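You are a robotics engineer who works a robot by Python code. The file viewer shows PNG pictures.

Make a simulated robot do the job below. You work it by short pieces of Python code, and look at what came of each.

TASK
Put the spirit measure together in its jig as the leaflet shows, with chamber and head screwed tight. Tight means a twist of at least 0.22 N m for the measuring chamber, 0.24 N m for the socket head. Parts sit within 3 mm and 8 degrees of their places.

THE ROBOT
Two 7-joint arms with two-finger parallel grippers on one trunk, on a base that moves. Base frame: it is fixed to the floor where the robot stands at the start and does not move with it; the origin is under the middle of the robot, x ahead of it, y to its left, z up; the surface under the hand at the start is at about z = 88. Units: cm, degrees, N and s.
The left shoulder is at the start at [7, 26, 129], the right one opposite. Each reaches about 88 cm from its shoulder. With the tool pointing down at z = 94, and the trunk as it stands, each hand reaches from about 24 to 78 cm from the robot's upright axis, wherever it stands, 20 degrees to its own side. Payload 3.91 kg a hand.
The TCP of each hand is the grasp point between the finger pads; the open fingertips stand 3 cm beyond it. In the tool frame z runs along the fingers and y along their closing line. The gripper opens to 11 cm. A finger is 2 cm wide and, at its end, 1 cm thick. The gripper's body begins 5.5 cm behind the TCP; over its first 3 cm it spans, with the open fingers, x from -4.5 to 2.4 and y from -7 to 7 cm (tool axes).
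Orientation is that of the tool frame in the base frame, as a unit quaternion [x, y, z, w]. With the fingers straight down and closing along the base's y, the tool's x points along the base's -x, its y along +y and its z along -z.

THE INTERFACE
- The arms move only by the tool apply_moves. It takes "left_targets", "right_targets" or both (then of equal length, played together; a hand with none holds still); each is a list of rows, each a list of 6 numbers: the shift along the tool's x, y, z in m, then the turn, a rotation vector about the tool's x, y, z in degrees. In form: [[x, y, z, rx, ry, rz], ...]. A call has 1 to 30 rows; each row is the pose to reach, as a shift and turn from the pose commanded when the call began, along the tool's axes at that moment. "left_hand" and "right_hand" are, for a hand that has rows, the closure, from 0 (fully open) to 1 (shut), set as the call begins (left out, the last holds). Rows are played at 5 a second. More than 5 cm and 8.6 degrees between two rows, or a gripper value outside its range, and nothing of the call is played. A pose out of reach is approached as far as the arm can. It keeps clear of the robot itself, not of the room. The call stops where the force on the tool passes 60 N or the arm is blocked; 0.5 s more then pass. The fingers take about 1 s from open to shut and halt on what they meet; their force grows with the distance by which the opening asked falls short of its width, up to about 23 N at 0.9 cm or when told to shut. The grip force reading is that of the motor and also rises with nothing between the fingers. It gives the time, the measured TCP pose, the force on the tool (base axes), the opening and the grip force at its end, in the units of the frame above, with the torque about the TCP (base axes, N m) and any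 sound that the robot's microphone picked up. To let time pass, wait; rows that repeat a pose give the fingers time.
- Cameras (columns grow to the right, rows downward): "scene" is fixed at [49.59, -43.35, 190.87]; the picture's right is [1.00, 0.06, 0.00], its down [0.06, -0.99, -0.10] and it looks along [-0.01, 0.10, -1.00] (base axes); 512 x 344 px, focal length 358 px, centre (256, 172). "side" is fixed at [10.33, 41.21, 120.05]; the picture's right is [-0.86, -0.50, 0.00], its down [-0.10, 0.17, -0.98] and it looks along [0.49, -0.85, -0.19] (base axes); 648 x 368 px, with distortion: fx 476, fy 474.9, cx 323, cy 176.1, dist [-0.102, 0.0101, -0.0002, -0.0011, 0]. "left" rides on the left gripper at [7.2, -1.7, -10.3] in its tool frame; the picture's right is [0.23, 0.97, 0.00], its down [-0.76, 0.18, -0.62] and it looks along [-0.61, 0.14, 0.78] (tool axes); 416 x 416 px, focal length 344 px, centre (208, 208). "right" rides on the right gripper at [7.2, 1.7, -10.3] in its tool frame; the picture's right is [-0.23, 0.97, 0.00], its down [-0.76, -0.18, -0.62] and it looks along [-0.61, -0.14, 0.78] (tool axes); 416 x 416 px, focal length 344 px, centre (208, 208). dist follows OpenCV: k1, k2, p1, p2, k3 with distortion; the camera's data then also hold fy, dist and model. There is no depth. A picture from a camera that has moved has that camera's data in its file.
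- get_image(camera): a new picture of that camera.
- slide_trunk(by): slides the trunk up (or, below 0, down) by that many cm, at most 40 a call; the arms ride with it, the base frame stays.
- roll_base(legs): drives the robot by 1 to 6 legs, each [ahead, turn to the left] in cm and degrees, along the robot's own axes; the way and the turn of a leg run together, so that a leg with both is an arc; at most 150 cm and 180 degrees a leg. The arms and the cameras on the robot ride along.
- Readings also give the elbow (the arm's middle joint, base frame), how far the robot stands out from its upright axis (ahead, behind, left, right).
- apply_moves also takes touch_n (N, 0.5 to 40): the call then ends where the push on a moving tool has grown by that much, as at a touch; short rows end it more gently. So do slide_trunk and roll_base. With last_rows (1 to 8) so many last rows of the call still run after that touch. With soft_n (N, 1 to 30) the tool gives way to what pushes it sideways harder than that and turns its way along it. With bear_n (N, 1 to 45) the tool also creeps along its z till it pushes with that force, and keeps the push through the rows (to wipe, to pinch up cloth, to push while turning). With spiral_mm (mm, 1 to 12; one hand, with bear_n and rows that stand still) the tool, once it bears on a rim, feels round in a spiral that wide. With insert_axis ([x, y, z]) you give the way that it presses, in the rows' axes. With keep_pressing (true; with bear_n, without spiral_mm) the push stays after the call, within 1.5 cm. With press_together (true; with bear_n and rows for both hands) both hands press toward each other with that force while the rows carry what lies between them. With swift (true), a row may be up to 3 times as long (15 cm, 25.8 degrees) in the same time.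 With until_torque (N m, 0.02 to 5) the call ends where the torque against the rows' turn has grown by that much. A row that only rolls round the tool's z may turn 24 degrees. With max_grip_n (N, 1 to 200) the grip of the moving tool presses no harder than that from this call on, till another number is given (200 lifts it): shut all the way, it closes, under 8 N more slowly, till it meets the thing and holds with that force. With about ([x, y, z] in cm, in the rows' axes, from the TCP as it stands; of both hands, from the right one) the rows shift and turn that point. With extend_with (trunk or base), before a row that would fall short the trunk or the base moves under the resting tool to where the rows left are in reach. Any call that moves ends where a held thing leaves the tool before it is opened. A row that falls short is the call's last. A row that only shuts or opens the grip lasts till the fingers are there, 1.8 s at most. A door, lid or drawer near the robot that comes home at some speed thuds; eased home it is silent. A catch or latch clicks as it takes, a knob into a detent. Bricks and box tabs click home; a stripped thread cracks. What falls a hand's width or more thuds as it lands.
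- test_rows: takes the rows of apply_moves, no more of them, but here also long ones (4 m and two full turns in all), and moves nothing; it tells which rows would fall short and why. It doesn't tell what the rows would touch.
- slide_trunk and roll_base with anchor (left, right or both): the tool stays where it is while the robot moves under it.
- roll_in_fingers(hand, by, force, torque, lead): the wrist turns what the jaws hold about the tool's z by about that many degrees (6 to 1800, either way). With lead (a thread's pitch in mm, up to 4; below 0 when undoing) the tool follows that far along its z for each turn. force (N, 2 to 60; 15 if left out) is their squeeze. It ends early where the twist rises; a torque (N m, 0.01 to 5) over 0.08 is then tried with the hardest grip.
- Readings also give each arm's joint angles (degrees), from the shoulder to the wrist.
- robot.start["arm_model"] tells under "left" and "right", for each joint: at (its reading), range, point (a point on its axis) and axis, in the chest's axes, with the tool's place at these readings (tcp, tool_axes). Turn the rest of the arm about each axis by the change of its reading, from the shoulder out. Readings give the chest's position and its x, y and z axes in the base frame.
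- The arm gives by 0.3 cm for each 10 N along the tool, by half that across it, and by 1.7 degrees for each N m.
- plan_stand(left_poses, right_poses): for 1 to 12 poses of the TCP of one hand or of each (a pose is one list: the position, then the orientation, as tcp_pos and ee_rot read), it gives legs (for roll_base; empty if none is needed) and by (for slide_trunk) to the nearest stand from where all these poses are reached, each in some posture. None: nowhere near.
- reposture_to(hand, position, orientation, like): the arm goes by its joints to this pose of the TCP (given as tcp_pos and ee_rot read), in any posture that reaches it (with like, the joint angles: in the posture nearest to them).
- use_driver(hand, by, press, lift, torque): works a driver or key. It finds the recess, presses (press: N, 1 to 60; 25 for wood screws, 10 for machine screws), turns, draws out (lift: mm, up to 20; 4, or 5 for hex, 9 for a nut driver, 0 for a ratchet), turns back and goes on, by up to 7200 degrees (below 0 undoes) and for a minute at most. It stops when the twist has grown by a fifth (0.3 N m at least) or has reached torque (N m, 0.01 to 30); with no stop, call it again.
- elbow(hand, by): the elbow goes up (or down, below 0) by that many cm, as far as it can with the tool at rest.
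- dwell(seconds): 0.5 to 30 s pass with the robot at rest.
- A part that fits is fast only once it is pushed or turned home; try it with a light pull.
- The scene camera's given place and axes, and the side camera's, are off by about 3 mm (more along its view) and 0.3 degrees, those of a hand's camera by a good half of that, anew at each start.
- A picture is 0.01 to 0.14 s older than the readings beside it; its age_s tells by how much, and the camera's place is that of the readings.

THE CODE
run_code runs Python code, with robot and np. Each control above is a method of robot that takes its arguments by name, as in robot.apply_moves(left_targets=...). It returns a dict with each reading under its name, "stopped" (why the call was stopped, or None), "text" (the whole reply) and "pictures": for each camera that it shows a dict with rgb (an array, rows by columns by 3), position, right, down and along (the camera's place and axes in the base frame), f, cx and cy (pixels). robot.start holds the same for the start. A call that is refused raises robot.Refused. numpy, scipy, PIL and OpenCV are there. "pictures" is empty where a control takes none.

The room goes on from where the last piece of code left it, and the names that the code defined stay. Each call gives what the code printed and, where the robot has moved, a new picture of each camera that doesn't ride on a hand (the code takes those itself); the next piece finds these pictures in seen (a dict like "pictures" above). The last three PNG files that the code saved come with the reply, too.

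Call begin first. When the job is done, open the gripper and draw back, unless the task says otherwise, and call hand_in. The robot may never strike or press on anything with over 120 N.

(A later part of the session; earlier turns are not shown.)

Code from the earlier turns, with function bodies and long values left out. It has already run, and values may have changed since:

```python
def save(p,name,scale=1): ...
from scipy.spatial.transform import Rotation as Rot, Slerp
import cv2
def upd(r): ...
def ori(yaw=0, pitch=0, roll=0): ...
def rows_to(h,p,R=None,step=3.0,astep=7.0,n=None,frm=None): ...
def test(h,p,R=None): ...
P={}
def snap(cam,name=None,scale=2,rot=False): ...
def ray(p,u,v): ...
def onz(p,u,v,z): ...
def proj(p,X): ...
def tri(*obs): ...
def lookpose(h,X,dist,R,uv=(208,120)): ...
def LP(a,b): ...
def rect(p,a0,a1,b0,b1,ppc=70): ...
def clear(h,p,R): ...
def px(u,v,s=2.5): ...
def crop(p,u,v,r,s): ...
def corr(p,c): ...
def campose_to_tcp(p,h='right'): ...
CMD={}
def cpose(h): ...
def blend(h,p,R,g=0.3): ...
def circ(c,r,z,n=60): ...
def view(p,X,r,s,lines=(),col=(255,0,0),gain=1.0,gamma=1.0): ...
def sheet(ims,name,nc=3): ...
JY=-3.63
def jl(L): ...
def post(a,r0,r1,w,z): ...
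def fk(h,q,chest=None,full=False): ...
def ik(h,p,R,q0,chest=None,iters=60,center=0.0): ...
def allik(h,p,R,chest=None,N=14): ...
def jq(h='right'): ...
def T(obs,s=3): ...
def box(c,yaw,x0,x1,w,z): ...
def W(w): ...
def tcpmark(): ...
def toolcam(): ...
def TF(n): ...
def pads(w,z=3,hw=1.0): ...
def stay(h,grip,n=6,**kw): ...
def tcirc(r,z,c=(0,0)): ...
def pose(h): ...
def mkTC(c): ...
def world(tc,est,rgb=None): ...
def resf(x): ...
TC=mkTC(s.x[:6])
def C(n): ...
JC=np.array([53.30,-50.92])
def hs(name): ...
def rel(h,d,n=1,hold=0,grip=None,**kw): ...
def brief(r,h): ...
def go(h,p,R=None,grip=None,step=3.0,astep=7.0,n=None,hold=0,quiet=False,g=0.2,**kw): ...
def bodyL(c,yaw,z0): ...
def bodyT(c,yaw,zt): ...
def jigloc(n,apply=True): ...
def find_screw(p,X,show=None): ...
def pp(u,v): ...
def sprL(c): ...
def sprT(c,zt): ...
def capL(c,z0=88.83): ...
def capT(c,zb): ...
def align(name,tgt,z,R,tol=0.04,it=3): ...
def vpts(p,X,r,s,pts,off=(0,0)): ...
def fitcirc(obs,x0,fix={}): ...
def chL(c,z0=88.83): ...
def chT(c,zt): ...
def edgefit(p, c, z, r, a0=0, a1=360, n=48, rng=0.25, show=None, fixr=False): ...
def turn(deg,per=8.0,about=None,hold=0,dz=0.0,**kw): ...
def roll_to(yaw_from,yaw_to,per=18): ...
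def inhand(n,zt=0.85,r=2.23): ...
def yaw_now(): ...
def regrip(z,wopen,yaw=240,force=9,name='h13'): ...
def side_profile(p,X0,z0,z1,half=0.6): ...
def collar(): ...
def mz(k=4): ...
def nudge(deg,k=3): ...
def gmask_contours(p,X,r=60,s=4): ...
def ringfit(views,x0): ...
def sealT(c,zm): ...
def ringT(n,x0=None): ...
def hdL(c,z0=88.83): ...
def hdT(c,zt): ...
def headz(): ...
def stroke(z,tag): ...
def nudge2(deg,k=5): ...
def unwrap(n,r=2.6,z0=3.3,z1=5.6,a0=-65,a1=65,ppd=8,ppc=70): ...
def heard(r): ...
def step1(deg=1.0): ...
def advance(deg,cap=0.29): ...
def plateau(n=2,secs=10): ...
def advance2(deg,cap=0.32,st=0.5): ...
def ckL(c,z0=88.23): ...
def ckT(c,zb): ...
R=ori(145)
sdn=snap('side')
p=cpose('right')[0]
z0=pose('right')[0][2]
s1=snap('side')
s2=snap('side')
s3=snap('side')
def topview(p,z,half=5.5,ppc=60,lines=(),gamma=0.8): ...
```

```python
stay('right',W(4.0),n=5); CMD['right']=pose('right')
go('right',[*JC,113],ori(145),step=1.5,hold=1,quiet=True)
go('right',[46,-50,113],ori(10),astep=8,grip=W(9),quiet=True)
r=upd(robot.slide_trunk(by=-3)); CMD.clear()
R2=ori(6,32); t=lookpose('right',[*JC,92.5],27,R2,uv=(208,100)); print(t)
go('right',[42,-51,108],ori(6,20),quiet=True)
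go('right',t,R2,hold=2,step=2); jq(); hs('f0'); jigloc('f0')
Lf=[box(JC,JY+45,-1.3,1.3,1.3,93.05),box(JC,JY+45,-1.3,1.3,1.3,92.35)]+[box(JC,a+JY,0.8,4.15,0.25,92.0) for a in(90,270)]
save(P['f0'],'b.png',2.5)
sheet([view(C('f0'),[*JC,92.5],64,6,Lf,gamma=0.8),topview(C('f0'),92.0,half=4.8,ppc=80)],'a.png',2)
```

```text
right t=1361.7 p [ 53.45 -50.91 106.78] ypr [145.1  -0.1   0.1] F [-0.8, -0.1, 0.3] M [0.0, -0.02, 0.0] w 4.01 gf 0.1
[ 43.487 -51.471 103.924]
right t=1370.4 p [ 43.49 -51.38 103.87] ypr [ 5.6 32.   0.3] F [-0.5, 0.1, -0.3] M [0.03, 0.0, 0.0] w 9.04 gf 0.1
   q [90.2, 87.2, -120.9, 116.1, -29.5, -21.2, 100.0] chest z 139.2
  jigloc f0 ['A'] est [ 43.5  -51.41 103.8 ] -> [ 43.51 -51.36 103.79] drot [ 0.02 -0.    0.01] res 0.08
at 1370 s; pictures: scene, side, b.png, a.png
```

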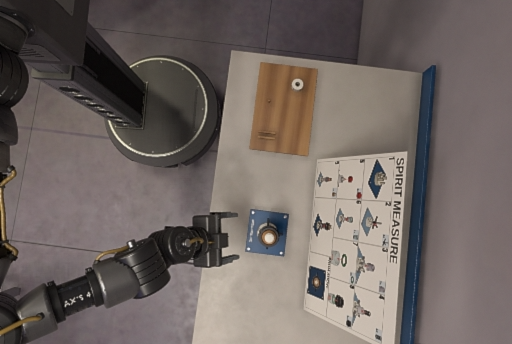

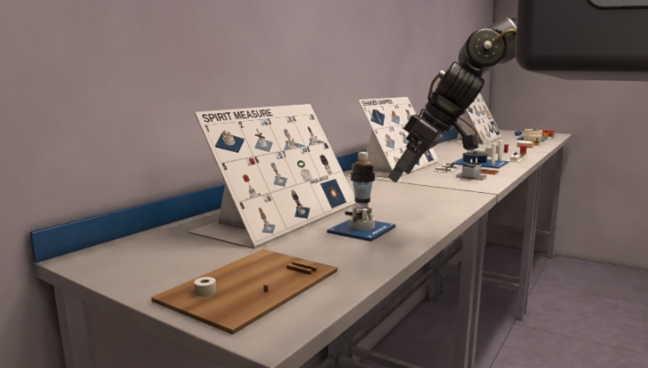

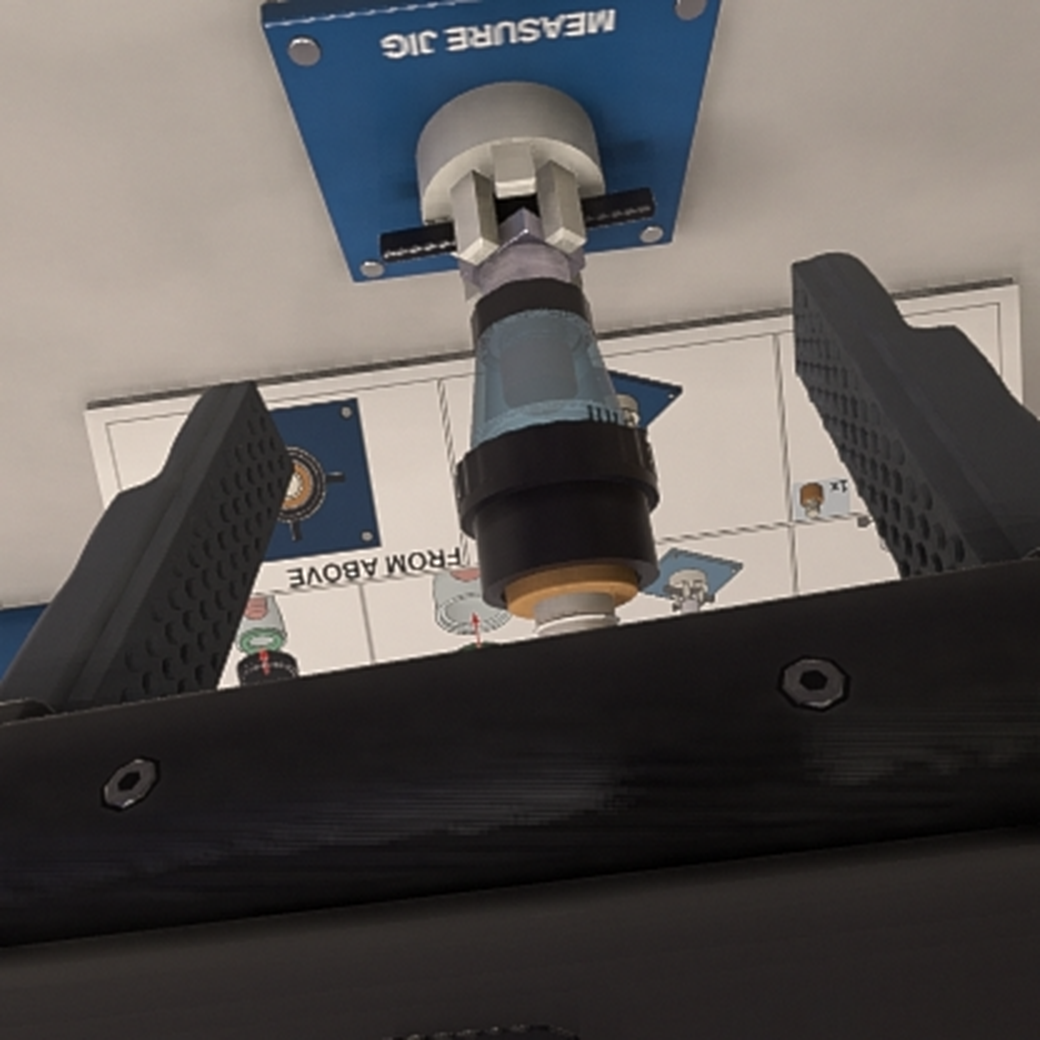

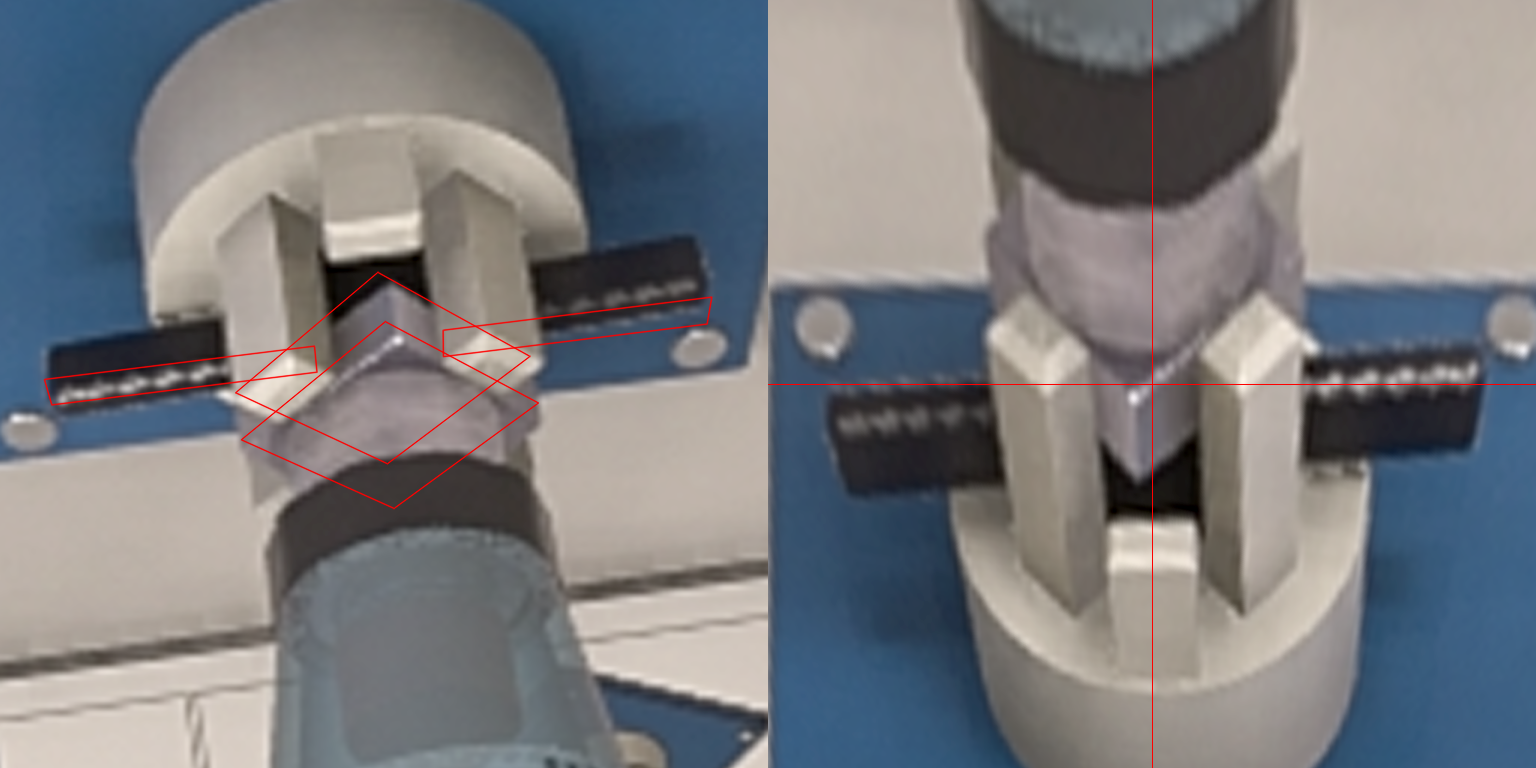

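```python
Rp=ori(-15,45)
def tcp_for_edge(xj,yj=4.05,z=91.6):
    E=jl([[xj,yj,z]])[0]; return E-Rp.apply([-1.0,0,3.1])
t_pre=tcp_for_edge(-3.0,4.2,95.0); t1=tcp_for_edge(-1.6); print(t_pre,t1)
test('right',t_pre,Rp)
go('right',[42,-48,102],ori(-10,40),grip=1.0,max_grip_n=8,hold=3,step=2)
go('right',t_pre,Rp,step=1.5,hold=2,touch_n=3); jq()
hs('f1'); sdn=snap('side')
sheet([cv2.resize(P['f1']['rgb'],(720,720),interpolation=cv2.INTER_CUBIC),view(sdn,[49,-49,97],60,6)],'a.png',2)
```

```text
[ 47.772 -45.788  96.485] [ 49.159 -46.026  93.085]
every row is in reach
right t=1372.0 p [ 41.9  -47.93 101.83] ypr [-10.1  40.1   0.1] F [-0.1, -0.4, -0.1] M [-0.02, 0.02, 0.02] w 6.99 gf 0.1
right t=1376.2 p [ 47.83 -45.65  96.4 ] ypr [-15.   44.9   0.2] F [-0.3, -0.4, 0.1] M [0.01, -0.01, -0.01] w 0.0 gf 0.1
   q [66.4, 68.6, -120.7, 113.2, 7.1, -52.9, 106.7] chest z 139.24
at 1376 s; pictures: scene, side, a.png
```

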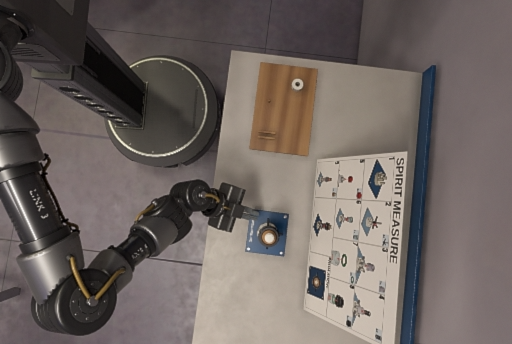

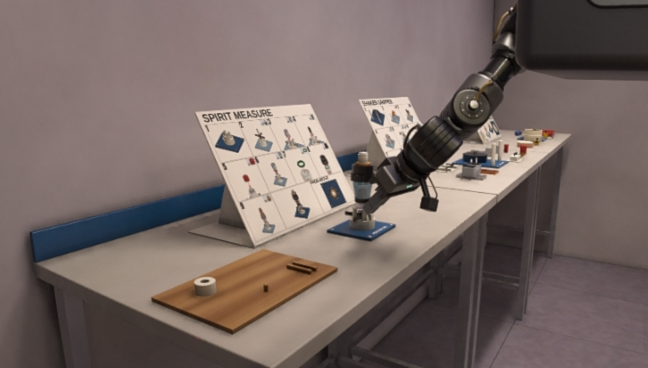

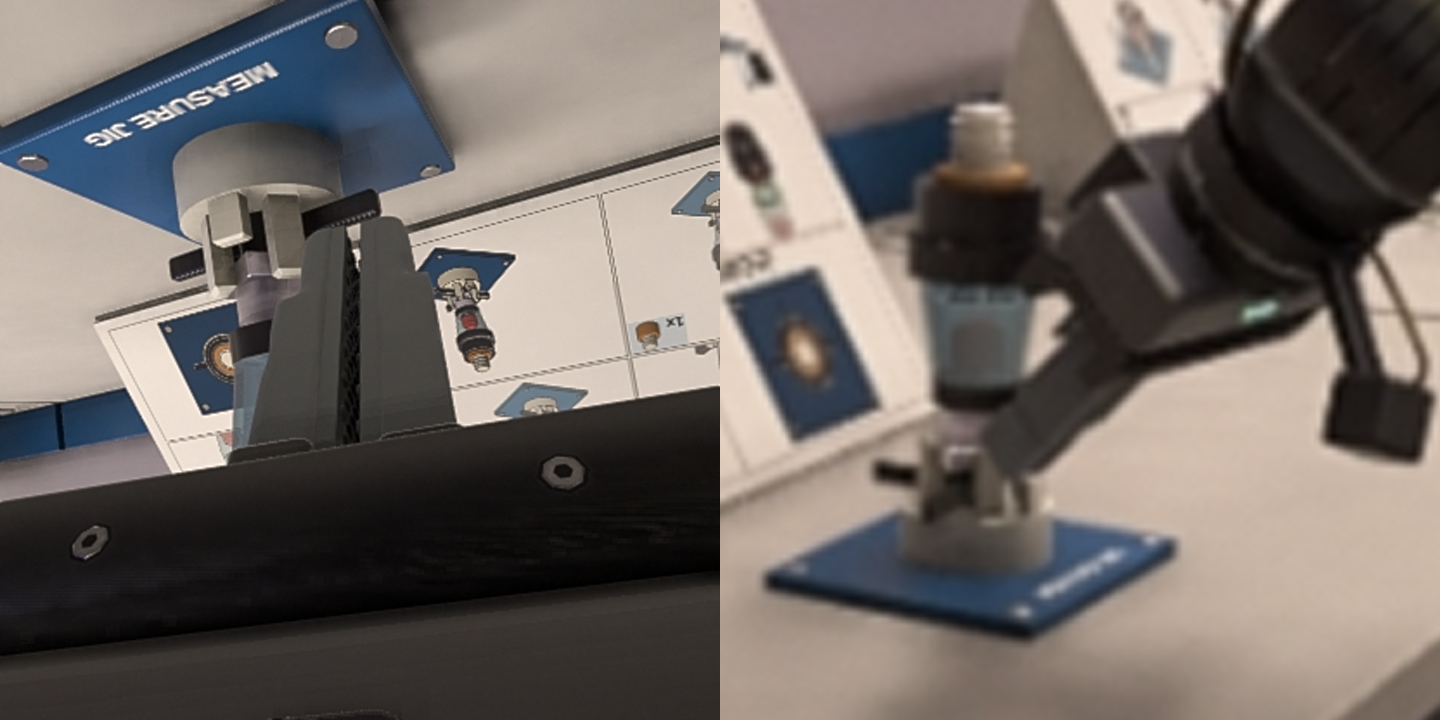

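```python
print([onz(TC,*px(u,v,720/416),3.1) for u,v in((305,240),(403,218))])
go('right',tcp_for_edge(-2.2,4.25,91.6),Rp,step=0.6,hold=2,touch_n=2.5)
go('right',tcp_for_edge(-1.4,4.25,91.6),Rp,step=0.2,hold=2,touch_n=2.5)
hs('f2'); jigloc('f2'); sdn=snap('side')
def tipL(n):
    t,R=P[n]['est']; return [t+R.apply([[-1,-1,3.1],[-1,1,3.1],[1,1,3.1],[1,-1,3.1],[-1,-1,3.1]])]
sheet([view(C('f2'),jl([[0,2,91.5]])[0],110,3.3,tipL('f2'),gamma=0.7),view(sdn,[52.5,-49,92],24.2,15,gamma=0.8)],'a.png',2)
```

```text
[array([ 0.695, -1.267,  3.1  ]), array([0.72 , 1.192, 3.1  ])]
right t=1378.2 p [ 48.64 -45.84  92.91] ypr [-15.1  44.8   0.3] F [-0.7, 0.0, -0.1] M [0.02, 0.01, 0.0] w 0.0 gf 18.7
right t=1379.6 p [ 49.22 -45.68  93.17] ypr [-15.   44.8   0.2] F [0.0, 0.1, 0.2] M [0.04, 0.02, -0.05] w 0.0 gf 17.9
no screws
at 1380 s; pictures: scene, side, a.png
```

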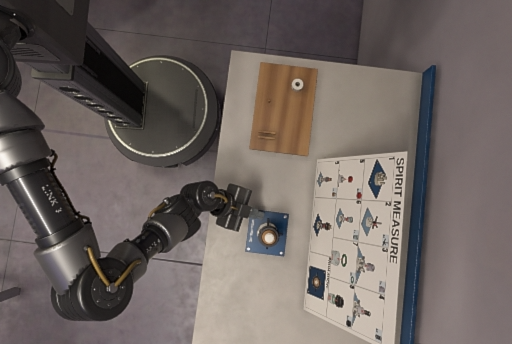

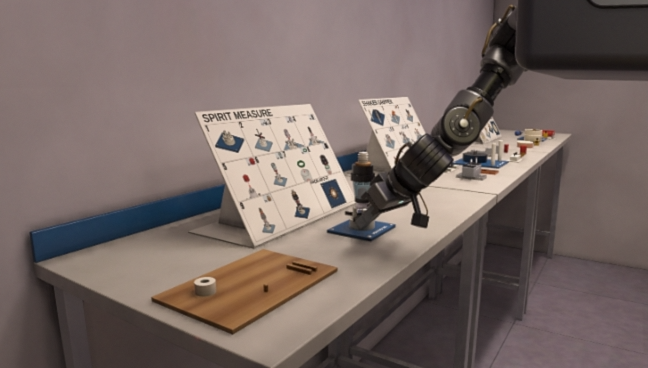

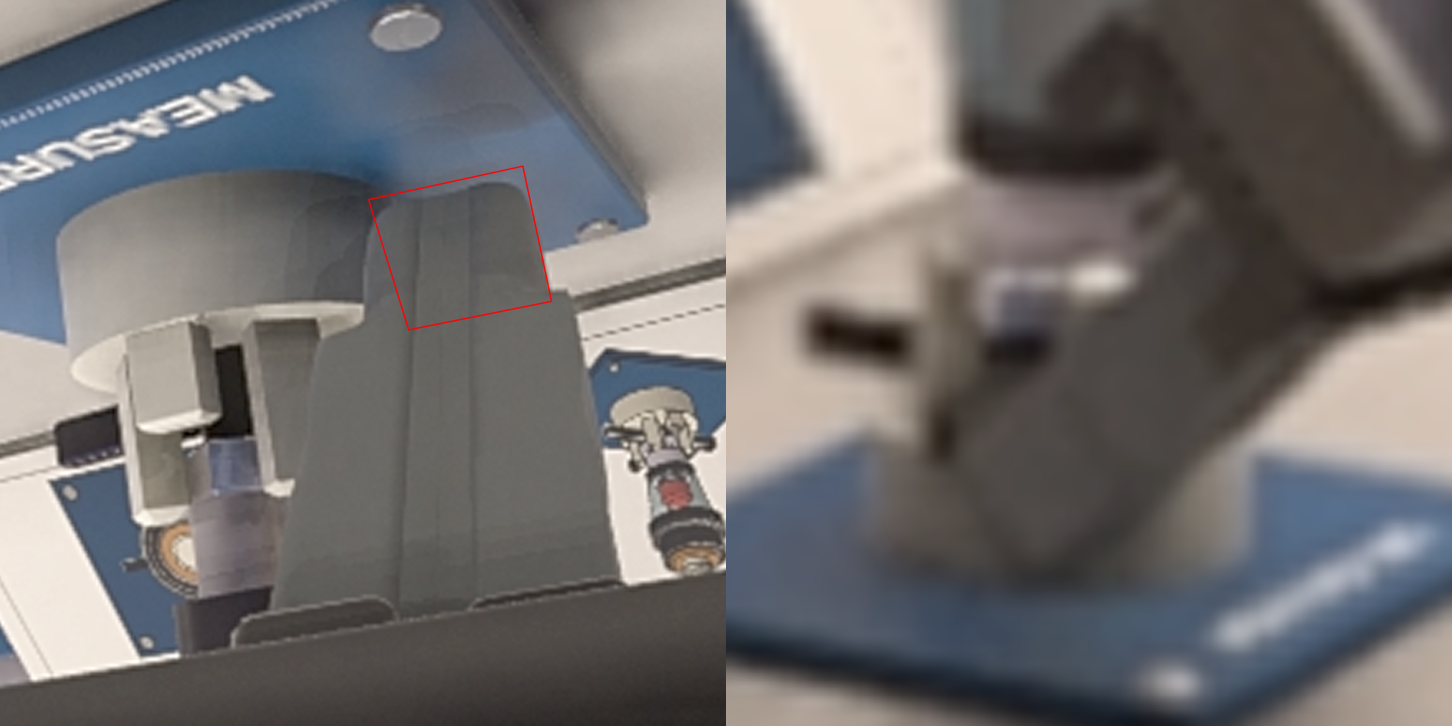

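```python
go('right',tcp_for_edge(-0.1,4.25,91.6),Rp,step=0.08,hold=3,touch_n=2.5)
print(jl([[0,0,0]]),Rot.from_euler('z',-JY,degrees=True).apply(pose('right')[0]+pose('right')[1].apply([-1,0,3.1])-np.r_[JC,0]))
go('right',tcp_for_edge(-2.2,4.25,91.8),Rp,step=0.5,quiet=True)
go('right',tcp_for_edge(-4.0,4.0,97.5),Rp,step=1.5,hold=2,quiet=True)
hs('f3'); jigloc('f3')
sheet([cv2.resize(P['f3']['rgb'],(768,768),interpolation=cv2.INTER_CUBIC),topview(C('f3'),92.0,half=4.8,ppc=80)],'a.png',2)
```

```text
right t=1383.8 p [ 50.64 -45.81  93.16] ypr [-15.   44.8   0.2] F [-0.4, 0.0, -0.7] M [0.01, 0.02, 0.02] w 0.0 gf 18.5
[[ 53.3  -50.92   0.  ]] [-0.139  4.372 91.664]
no screws
at 1387 s; pictures: scene, side, a.png
```

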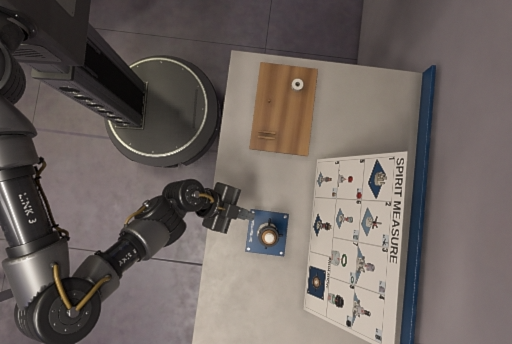

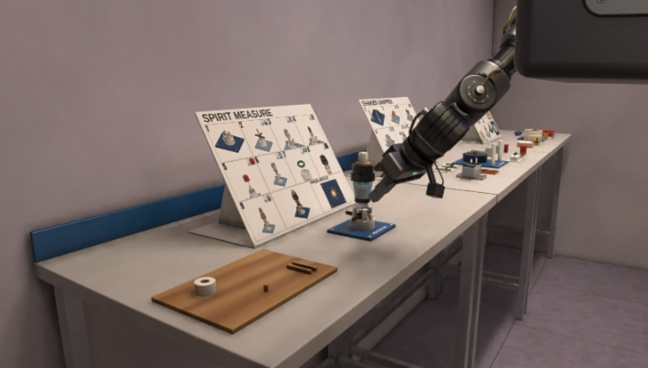

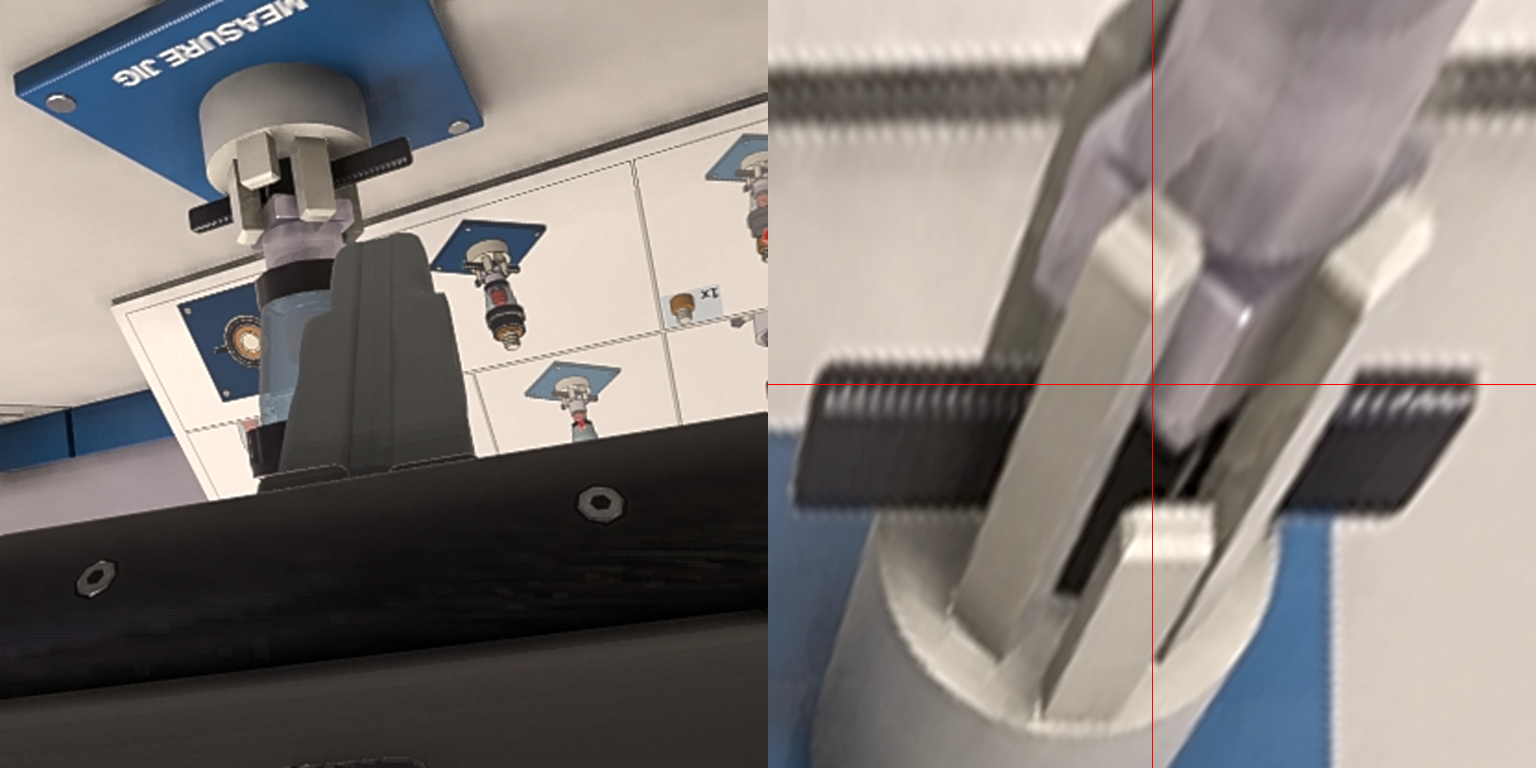

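```python
go('right',tcp_for_edge(-2.2,4.25,91.6),Rp,step=0.8,hold=1,touch_n=2.5,quiet=True)
go('right',tcp_for_edge(-0.9,4.25,91.6),Rp,step=0.25,hold=1,touch_n=2.5,quiet=True)
go('right',tcp_for_edge(0.12,4.25,91.6),Rp,step=0.08,hold=3,touch_n=2.5)
print(Rot.from_euler('z',-JY,degrees=True).apply(pose('right')[0]+pose('right')[1].apply([-1,0,3.1])-np.r_[JC,0]))
go('right',tcp_for_edge(-2.2,4.25,91.8),Rp,step=0.5,quiet=True)
go('right',tcp_for_edge(-4.0,4.0,97.5),Rp,step=1.5,quiet=True)
R2=ori(6,32); tf=lookpose('right',[*JC,92.5],27,R2,uv=(208,100))
go('right',tf,R2,hold=3,step=2,grip=W(7),max_grip_n=20); hs('f4'); jigloc('f4')
sheet([view(C('f4'),[*JC,92.5],64,6,Lf,gamma=0.8),topview(C('f4'),92.0,half=4.8,ppc=80)],'a.png',2)
```

```text
right t=1394.5 p [ 50.84 -45.9   93.16] ypr [-14.5  45.   -0.5] F [-0.8, -0.5, 0.9] M [0.0, 0.02, 0.02] w 0.0 gf 18.4
[ 0.069  4.283 91.675]
right t=1399.0 p [ 43.44 -51.3  103.82] ypr [ 5.5 32.2  0.1] F [0.5, -0.8, -1.0] M [0.01, -0.04, -0.01] w 6.96 gf 0.1
  jigloc f4 ['A'] est [ 43.45 -51.36 103.78] -> [ 43.46 -51.37 103.79] drot [-0. -0.  0.] res 0.01
at 1399 s; pictures: scene, side, a.png
```

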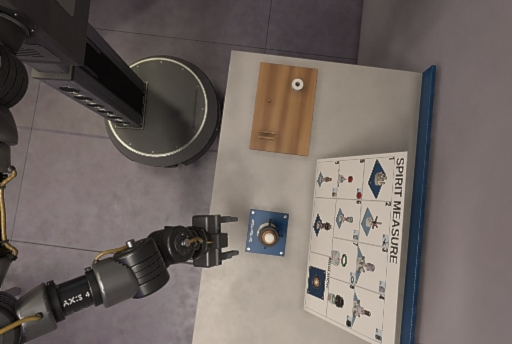

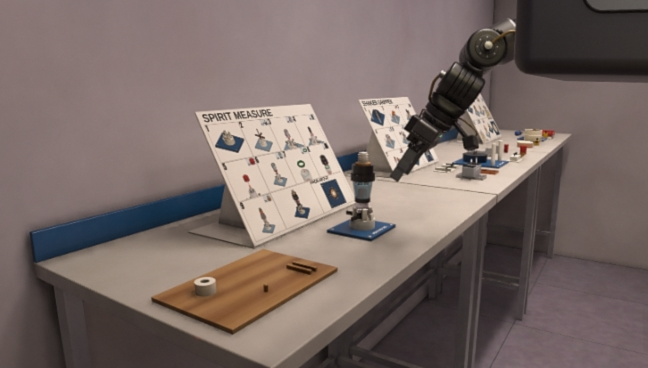

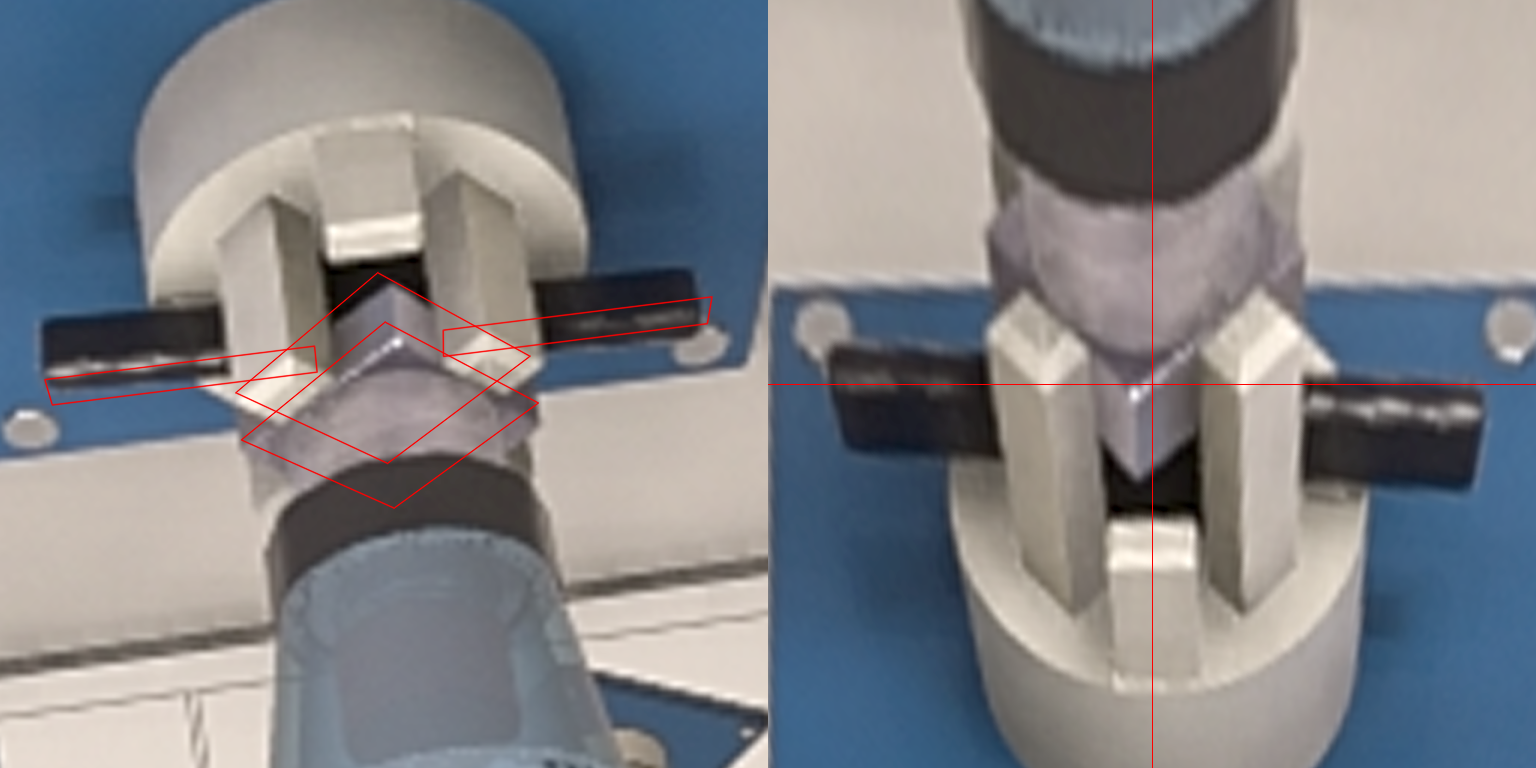

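```python
go('right',[44,-51,112],ori(10,10),step=2.5,quiet=True)
go('right',[47,-51,114],ori(100),astep=8,quiet=True,grip=W(4.2))
R=ori(142)
go('right',[*JC,113],R,astep=8,quiet=True)
go('right',[*JC,107.0],R,step=1.0,hold=2,touch_n=3); jq()
align('f5',np.r_[JC,0],107,R,tol=0.07,it=2)
stay('right',1.0,n=6,max_grip_n=8)
hs('f6'); jigloc('f6')
r=turn(-4.5,per=0.75,until_torque=0.09,hold=2)
hs('f7'); jigloc('f7')
sheet([topview(C(n),91.85,half=4.6,ppc=57) for n in('f5','f6','f7')],'a.png',3)
```

```text
right t=1407.8 p [ 53.28 -50.91 106.99] ypr [141.9  -0.2  -0.2] F [-0.5, 0.6, 1.1] M [-0.03, -0.03, 0.01] w 4.21 gf 0.1
   q [101.4, 53.8, -124.6, 80.9, -65.5, 10.5, -24.5] chest z 139.15
  jigloc f5 ['A', 'C'] est [ 53.23 -50.89 107.03] -> [ 53.28 -50.99 107.02] drot [-0.06 -0.02 -0.03] res 0.21
   err [-0.02 -0.07]
  jigloc f5 ['A', 'C'] est [ 53.22 -50.9  107.04] -> [ 53.26 -50.99 107.03] drot [-0.05 -0.02 -0.03] res 0.2
   err [-0.04 -0.07]
right t=1411.9 p [ 53.32 -50.88 107.04] ypr [141.9  -0.2  -0.2] F [0.2, 0.2, 0.8] M [0.01, 0.01, 0.0] w 1.9 gf 6.9
  jigloc f6 ['A', 'C'] est [ 53.27 -50.86 107.09] -> [ 53.3  -50.95 107.08] drot [-0.05 -0.02  0.  ] res 0.09
right t=1413.6 p [ 53.33 -50.89 107.04] ypr [146.6  -0.    0. ] F [0.0, -0.3, 2.8] M [-0.01, 0.01, 0.0] w 1.9 gf 6.7
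  jigloc f7 ['A', 'C'] est [ 53.32 -50.86 107.07] -> [ 53.35 -50.95 107.05] drot [-0.06 -0.01 -0.03] res 0.21
at 1414 s; pictures: scene, side, a.png
```

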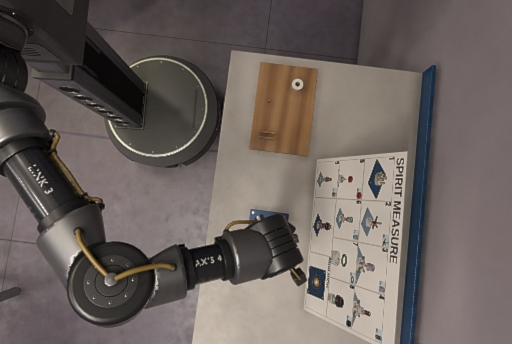

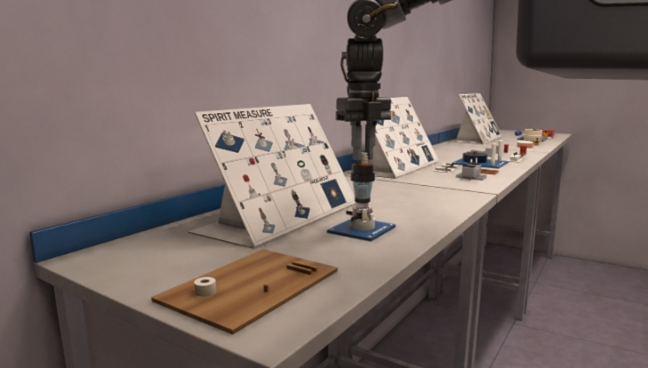

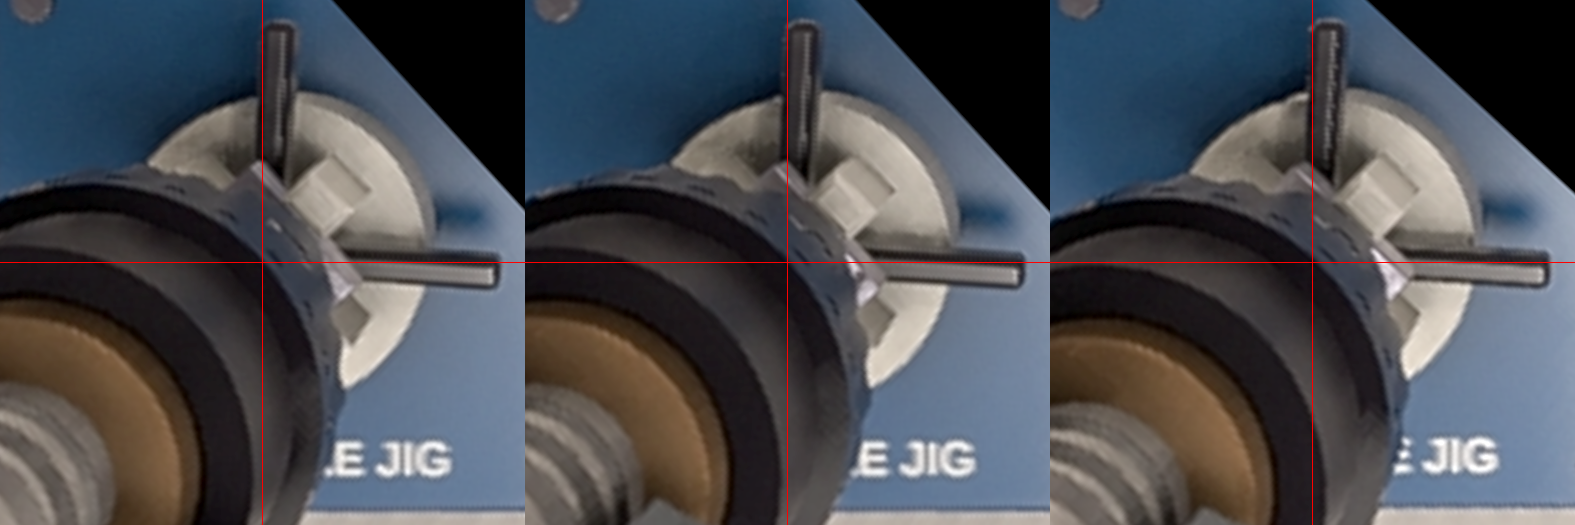

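```python
stay('right',W(4.2),n=6,max_grip_n=20); CMD['right']=pose('right')
go('right',[*JC,113.5],ori(146),step=1.5,hold=2,quiet=True,grip=W(4.2)); hs('f8'); jigloc('f8')
go('right',[46,-50,113.5],ori(15),astep=8,grip=0.0,quiet=True)
go('right',[42,-51,108],ori(6,20),quiet=True)
go('right',tf,ori(6,32),hold=3,step=2); hs('f9'); jigloc('f9')
print('head top',edgefit(C('f8'),JC,102.88,2.28,rng=0.2,a0=-100,a1=60),'collar',collar(),'headz',headz())
Lall=Lf+[circ(JC,2.28,102.88),circ(JC,2.6,99.4),circ(JC,1.66,94.58),circ(JC,1.64,103.35)]
sheet([view(C('f9'),[*JC,98.5],128,3,Lall,gamma=0.8),topview(C('f9'),92.0,half=4.8,ppc=80)],'a.png',2)
```

```text
right t=1415.4 p [ 53.32 -50.87 106.95] ypr [146.6  -0.    0. ] F [0.0, 0.9, -0.3] M [0.02, 0.03, -0.02] w 4.19 gf 0.1
  jigloc f8 ['A', 'C'] est [ 53.31 -50.97 113.44] -> [ 53.38 -51.02 113.44] drot [-0.03 -0.06  0.01] res 0.11
right t=1423.6 p [ 43.48 -51.39 104.15] ypr [ 5.9 31.8 -0.3] F [-0.1, -0.1, -0.5] M [0.01, 0.02, -0.02] w 11.01 gf 0.0
  jigloc f9 ['A'] est [ 43.48 -51.34 104.09] -> [ 43.43 -51.36 104.06] drot [-0.    0.03 -0.01] res 0.08
head top (array([ 53.256, -50.906,   2.309]), 43, np.float64(0.014)) collar 95.04 headz 99.224
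at 1424 s; pictures: scene, side, a.png
```

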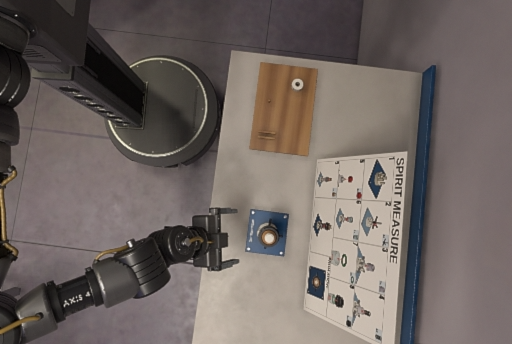

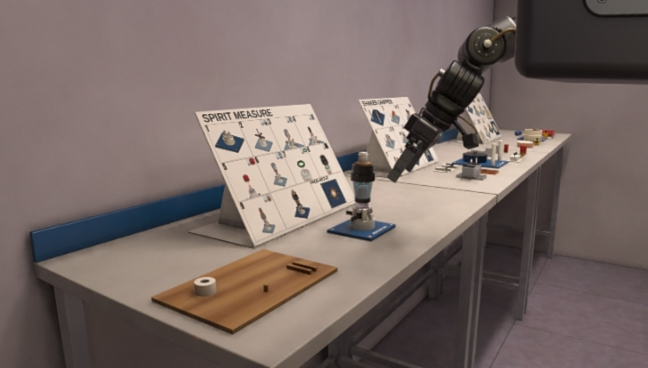

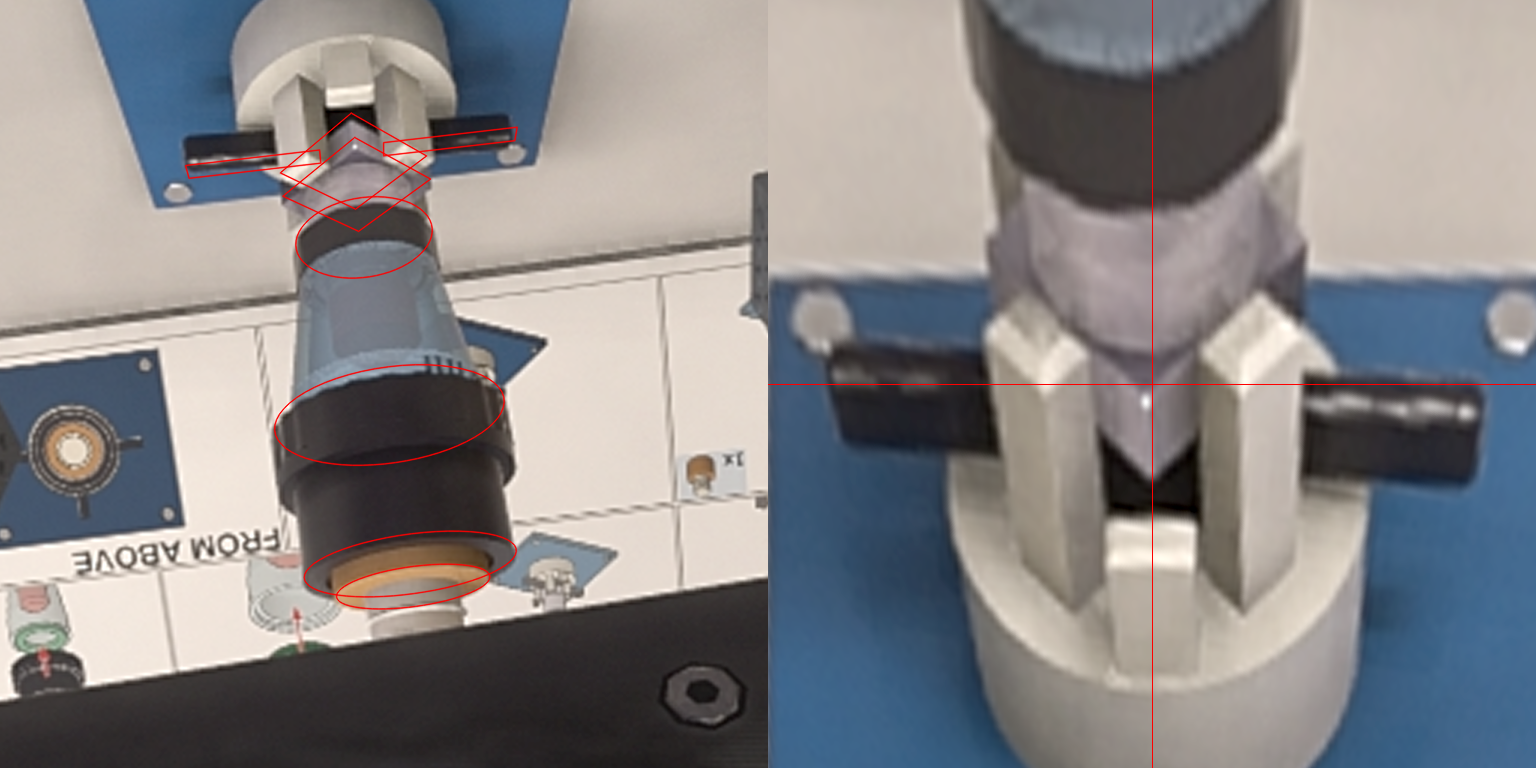

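```python
go('right',[39,-50,112],ori(10,20),step=2.5,quiet=True,grip=0.0)
go('right',[37,-46,122],ori(20,5),step=2.5,hold=2)
r=upd(robot.dwell(seconds=3)); heard(r); brief(r,'left')
s5=snap('side'); sc3=snap('scene')
sheet([view(s5,[*JC,97],55,7,[],gamma=0.85),view(sc3,[*JC,97],35,11,[])],'a.png',2)
```

```text
right t=1426.9 p [ 36.94 -45.9  121.99] ypr [19.9  5.1  0. ] F [-0.6, 0.7, -0.2] M [0.02, 0.03, 0.01] w 11.01 gf 0.0
left t=1429.9 p [ 50.25  30.02 133.64] ypr [29.9  0.1 -0.3] F [0.1, 0.2, -0.2] M [0.04, 0.02, -0.01] w 10.98 gf 0.0
at 1430 s; pictures: scene, side, a.png
```

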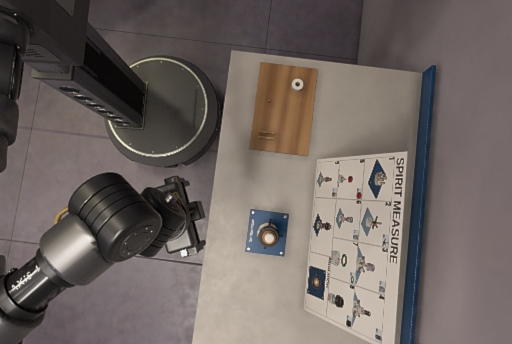

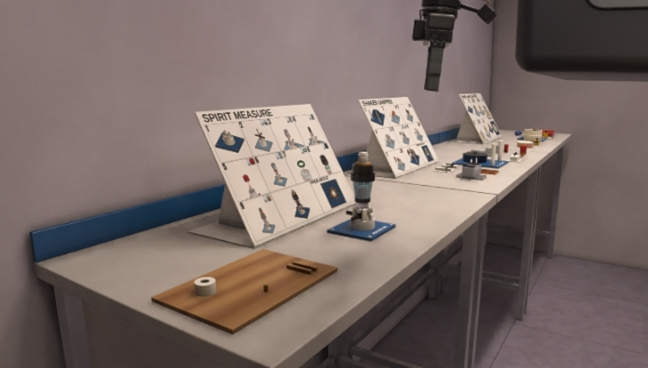

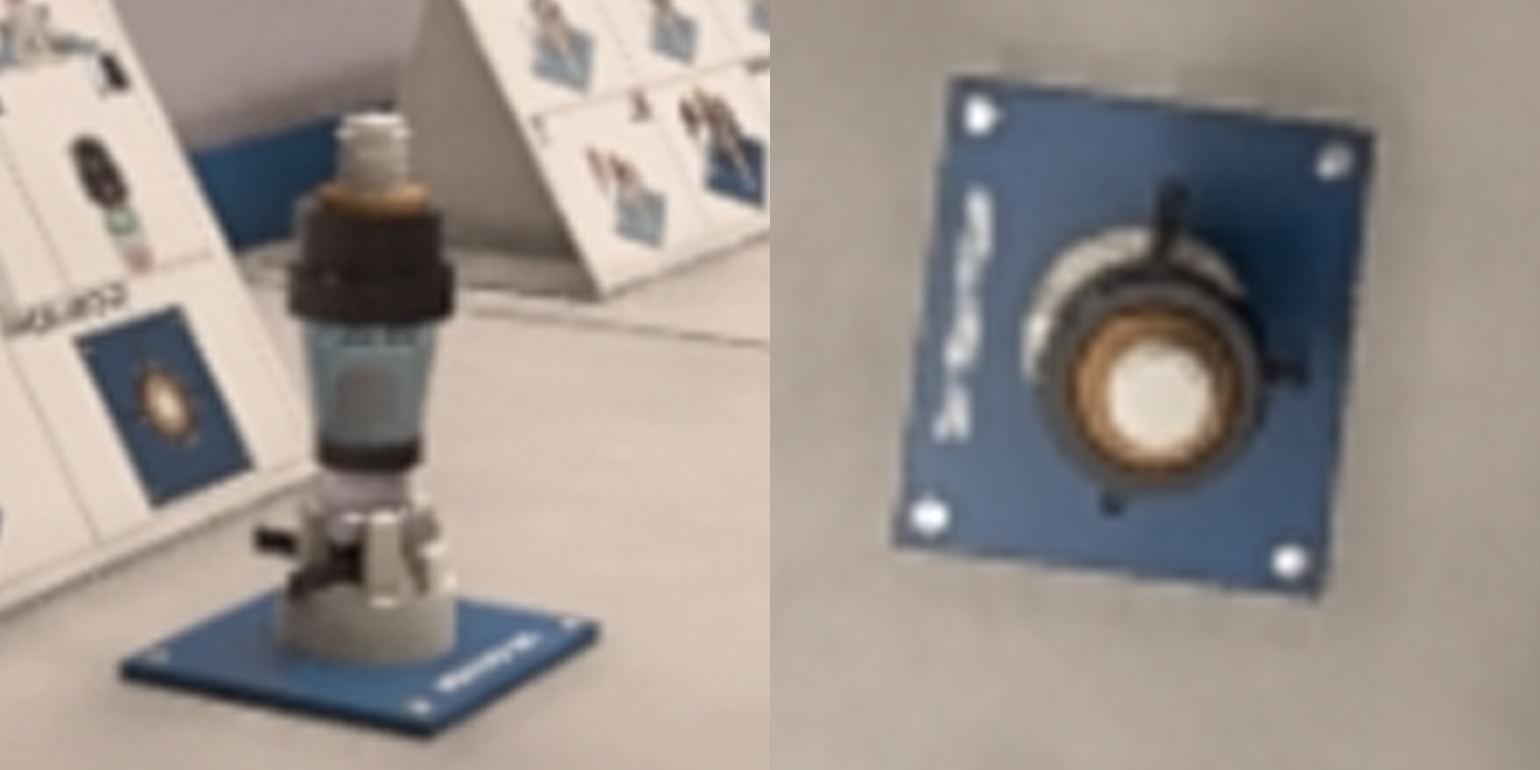

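```python
from PIL import Image
for c in ["scene","side"]:
    r = robot.get_image(camera=c)
    p = r["pictures"][c]["rgb"]
    im = Image.fromarray(np.asarray(p).astype(np.uint8))
    im.resize((im.width*2, im.height*2), Image.LANCZOS).save(f"final_{c}.png")
print(r["text"][:1500])
```

```text
taken
at 1430 s; pictures: final_scene.png, final_side.png
```

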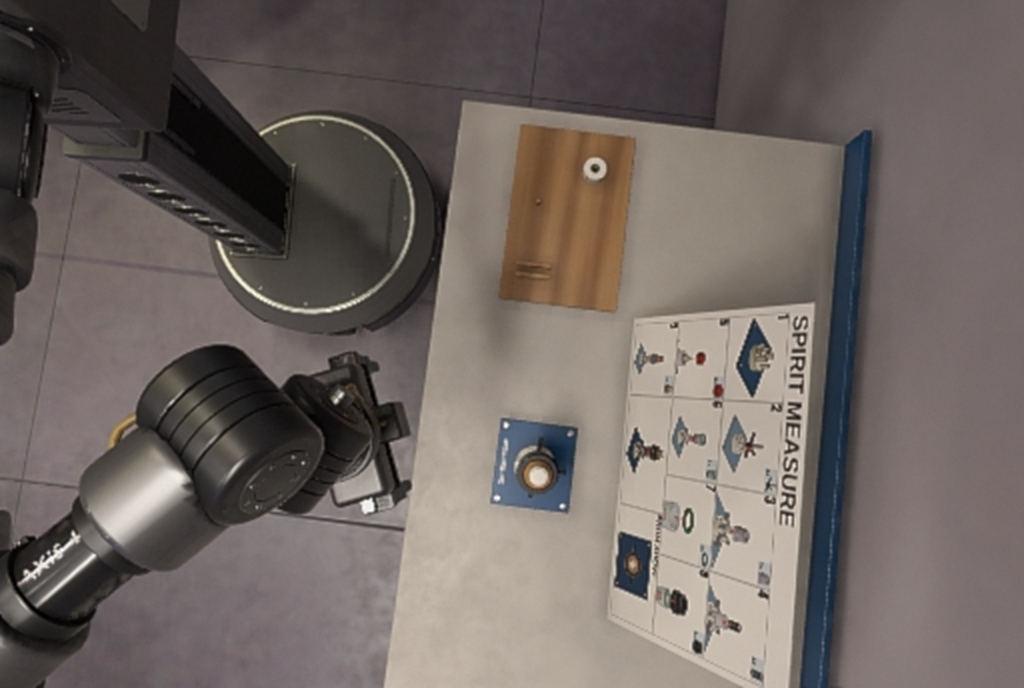

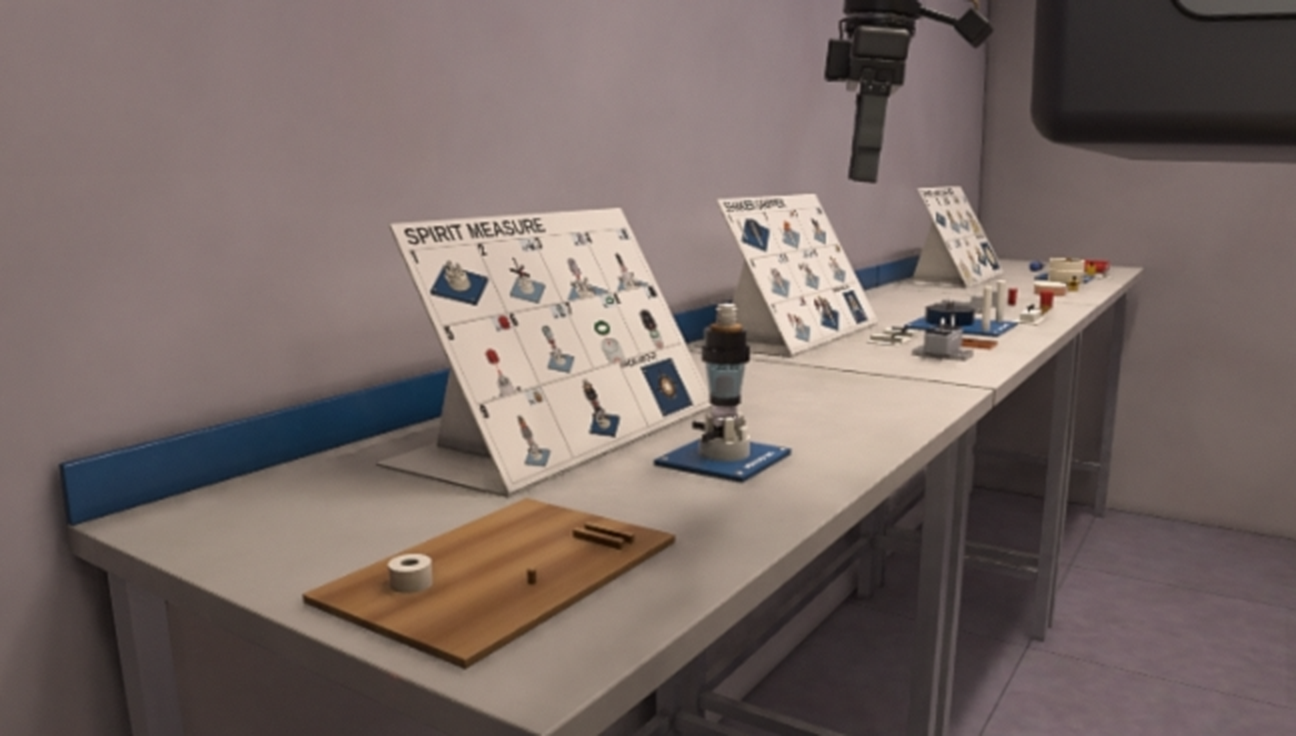

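Request:
hand_in()

```text
Handed in.
```

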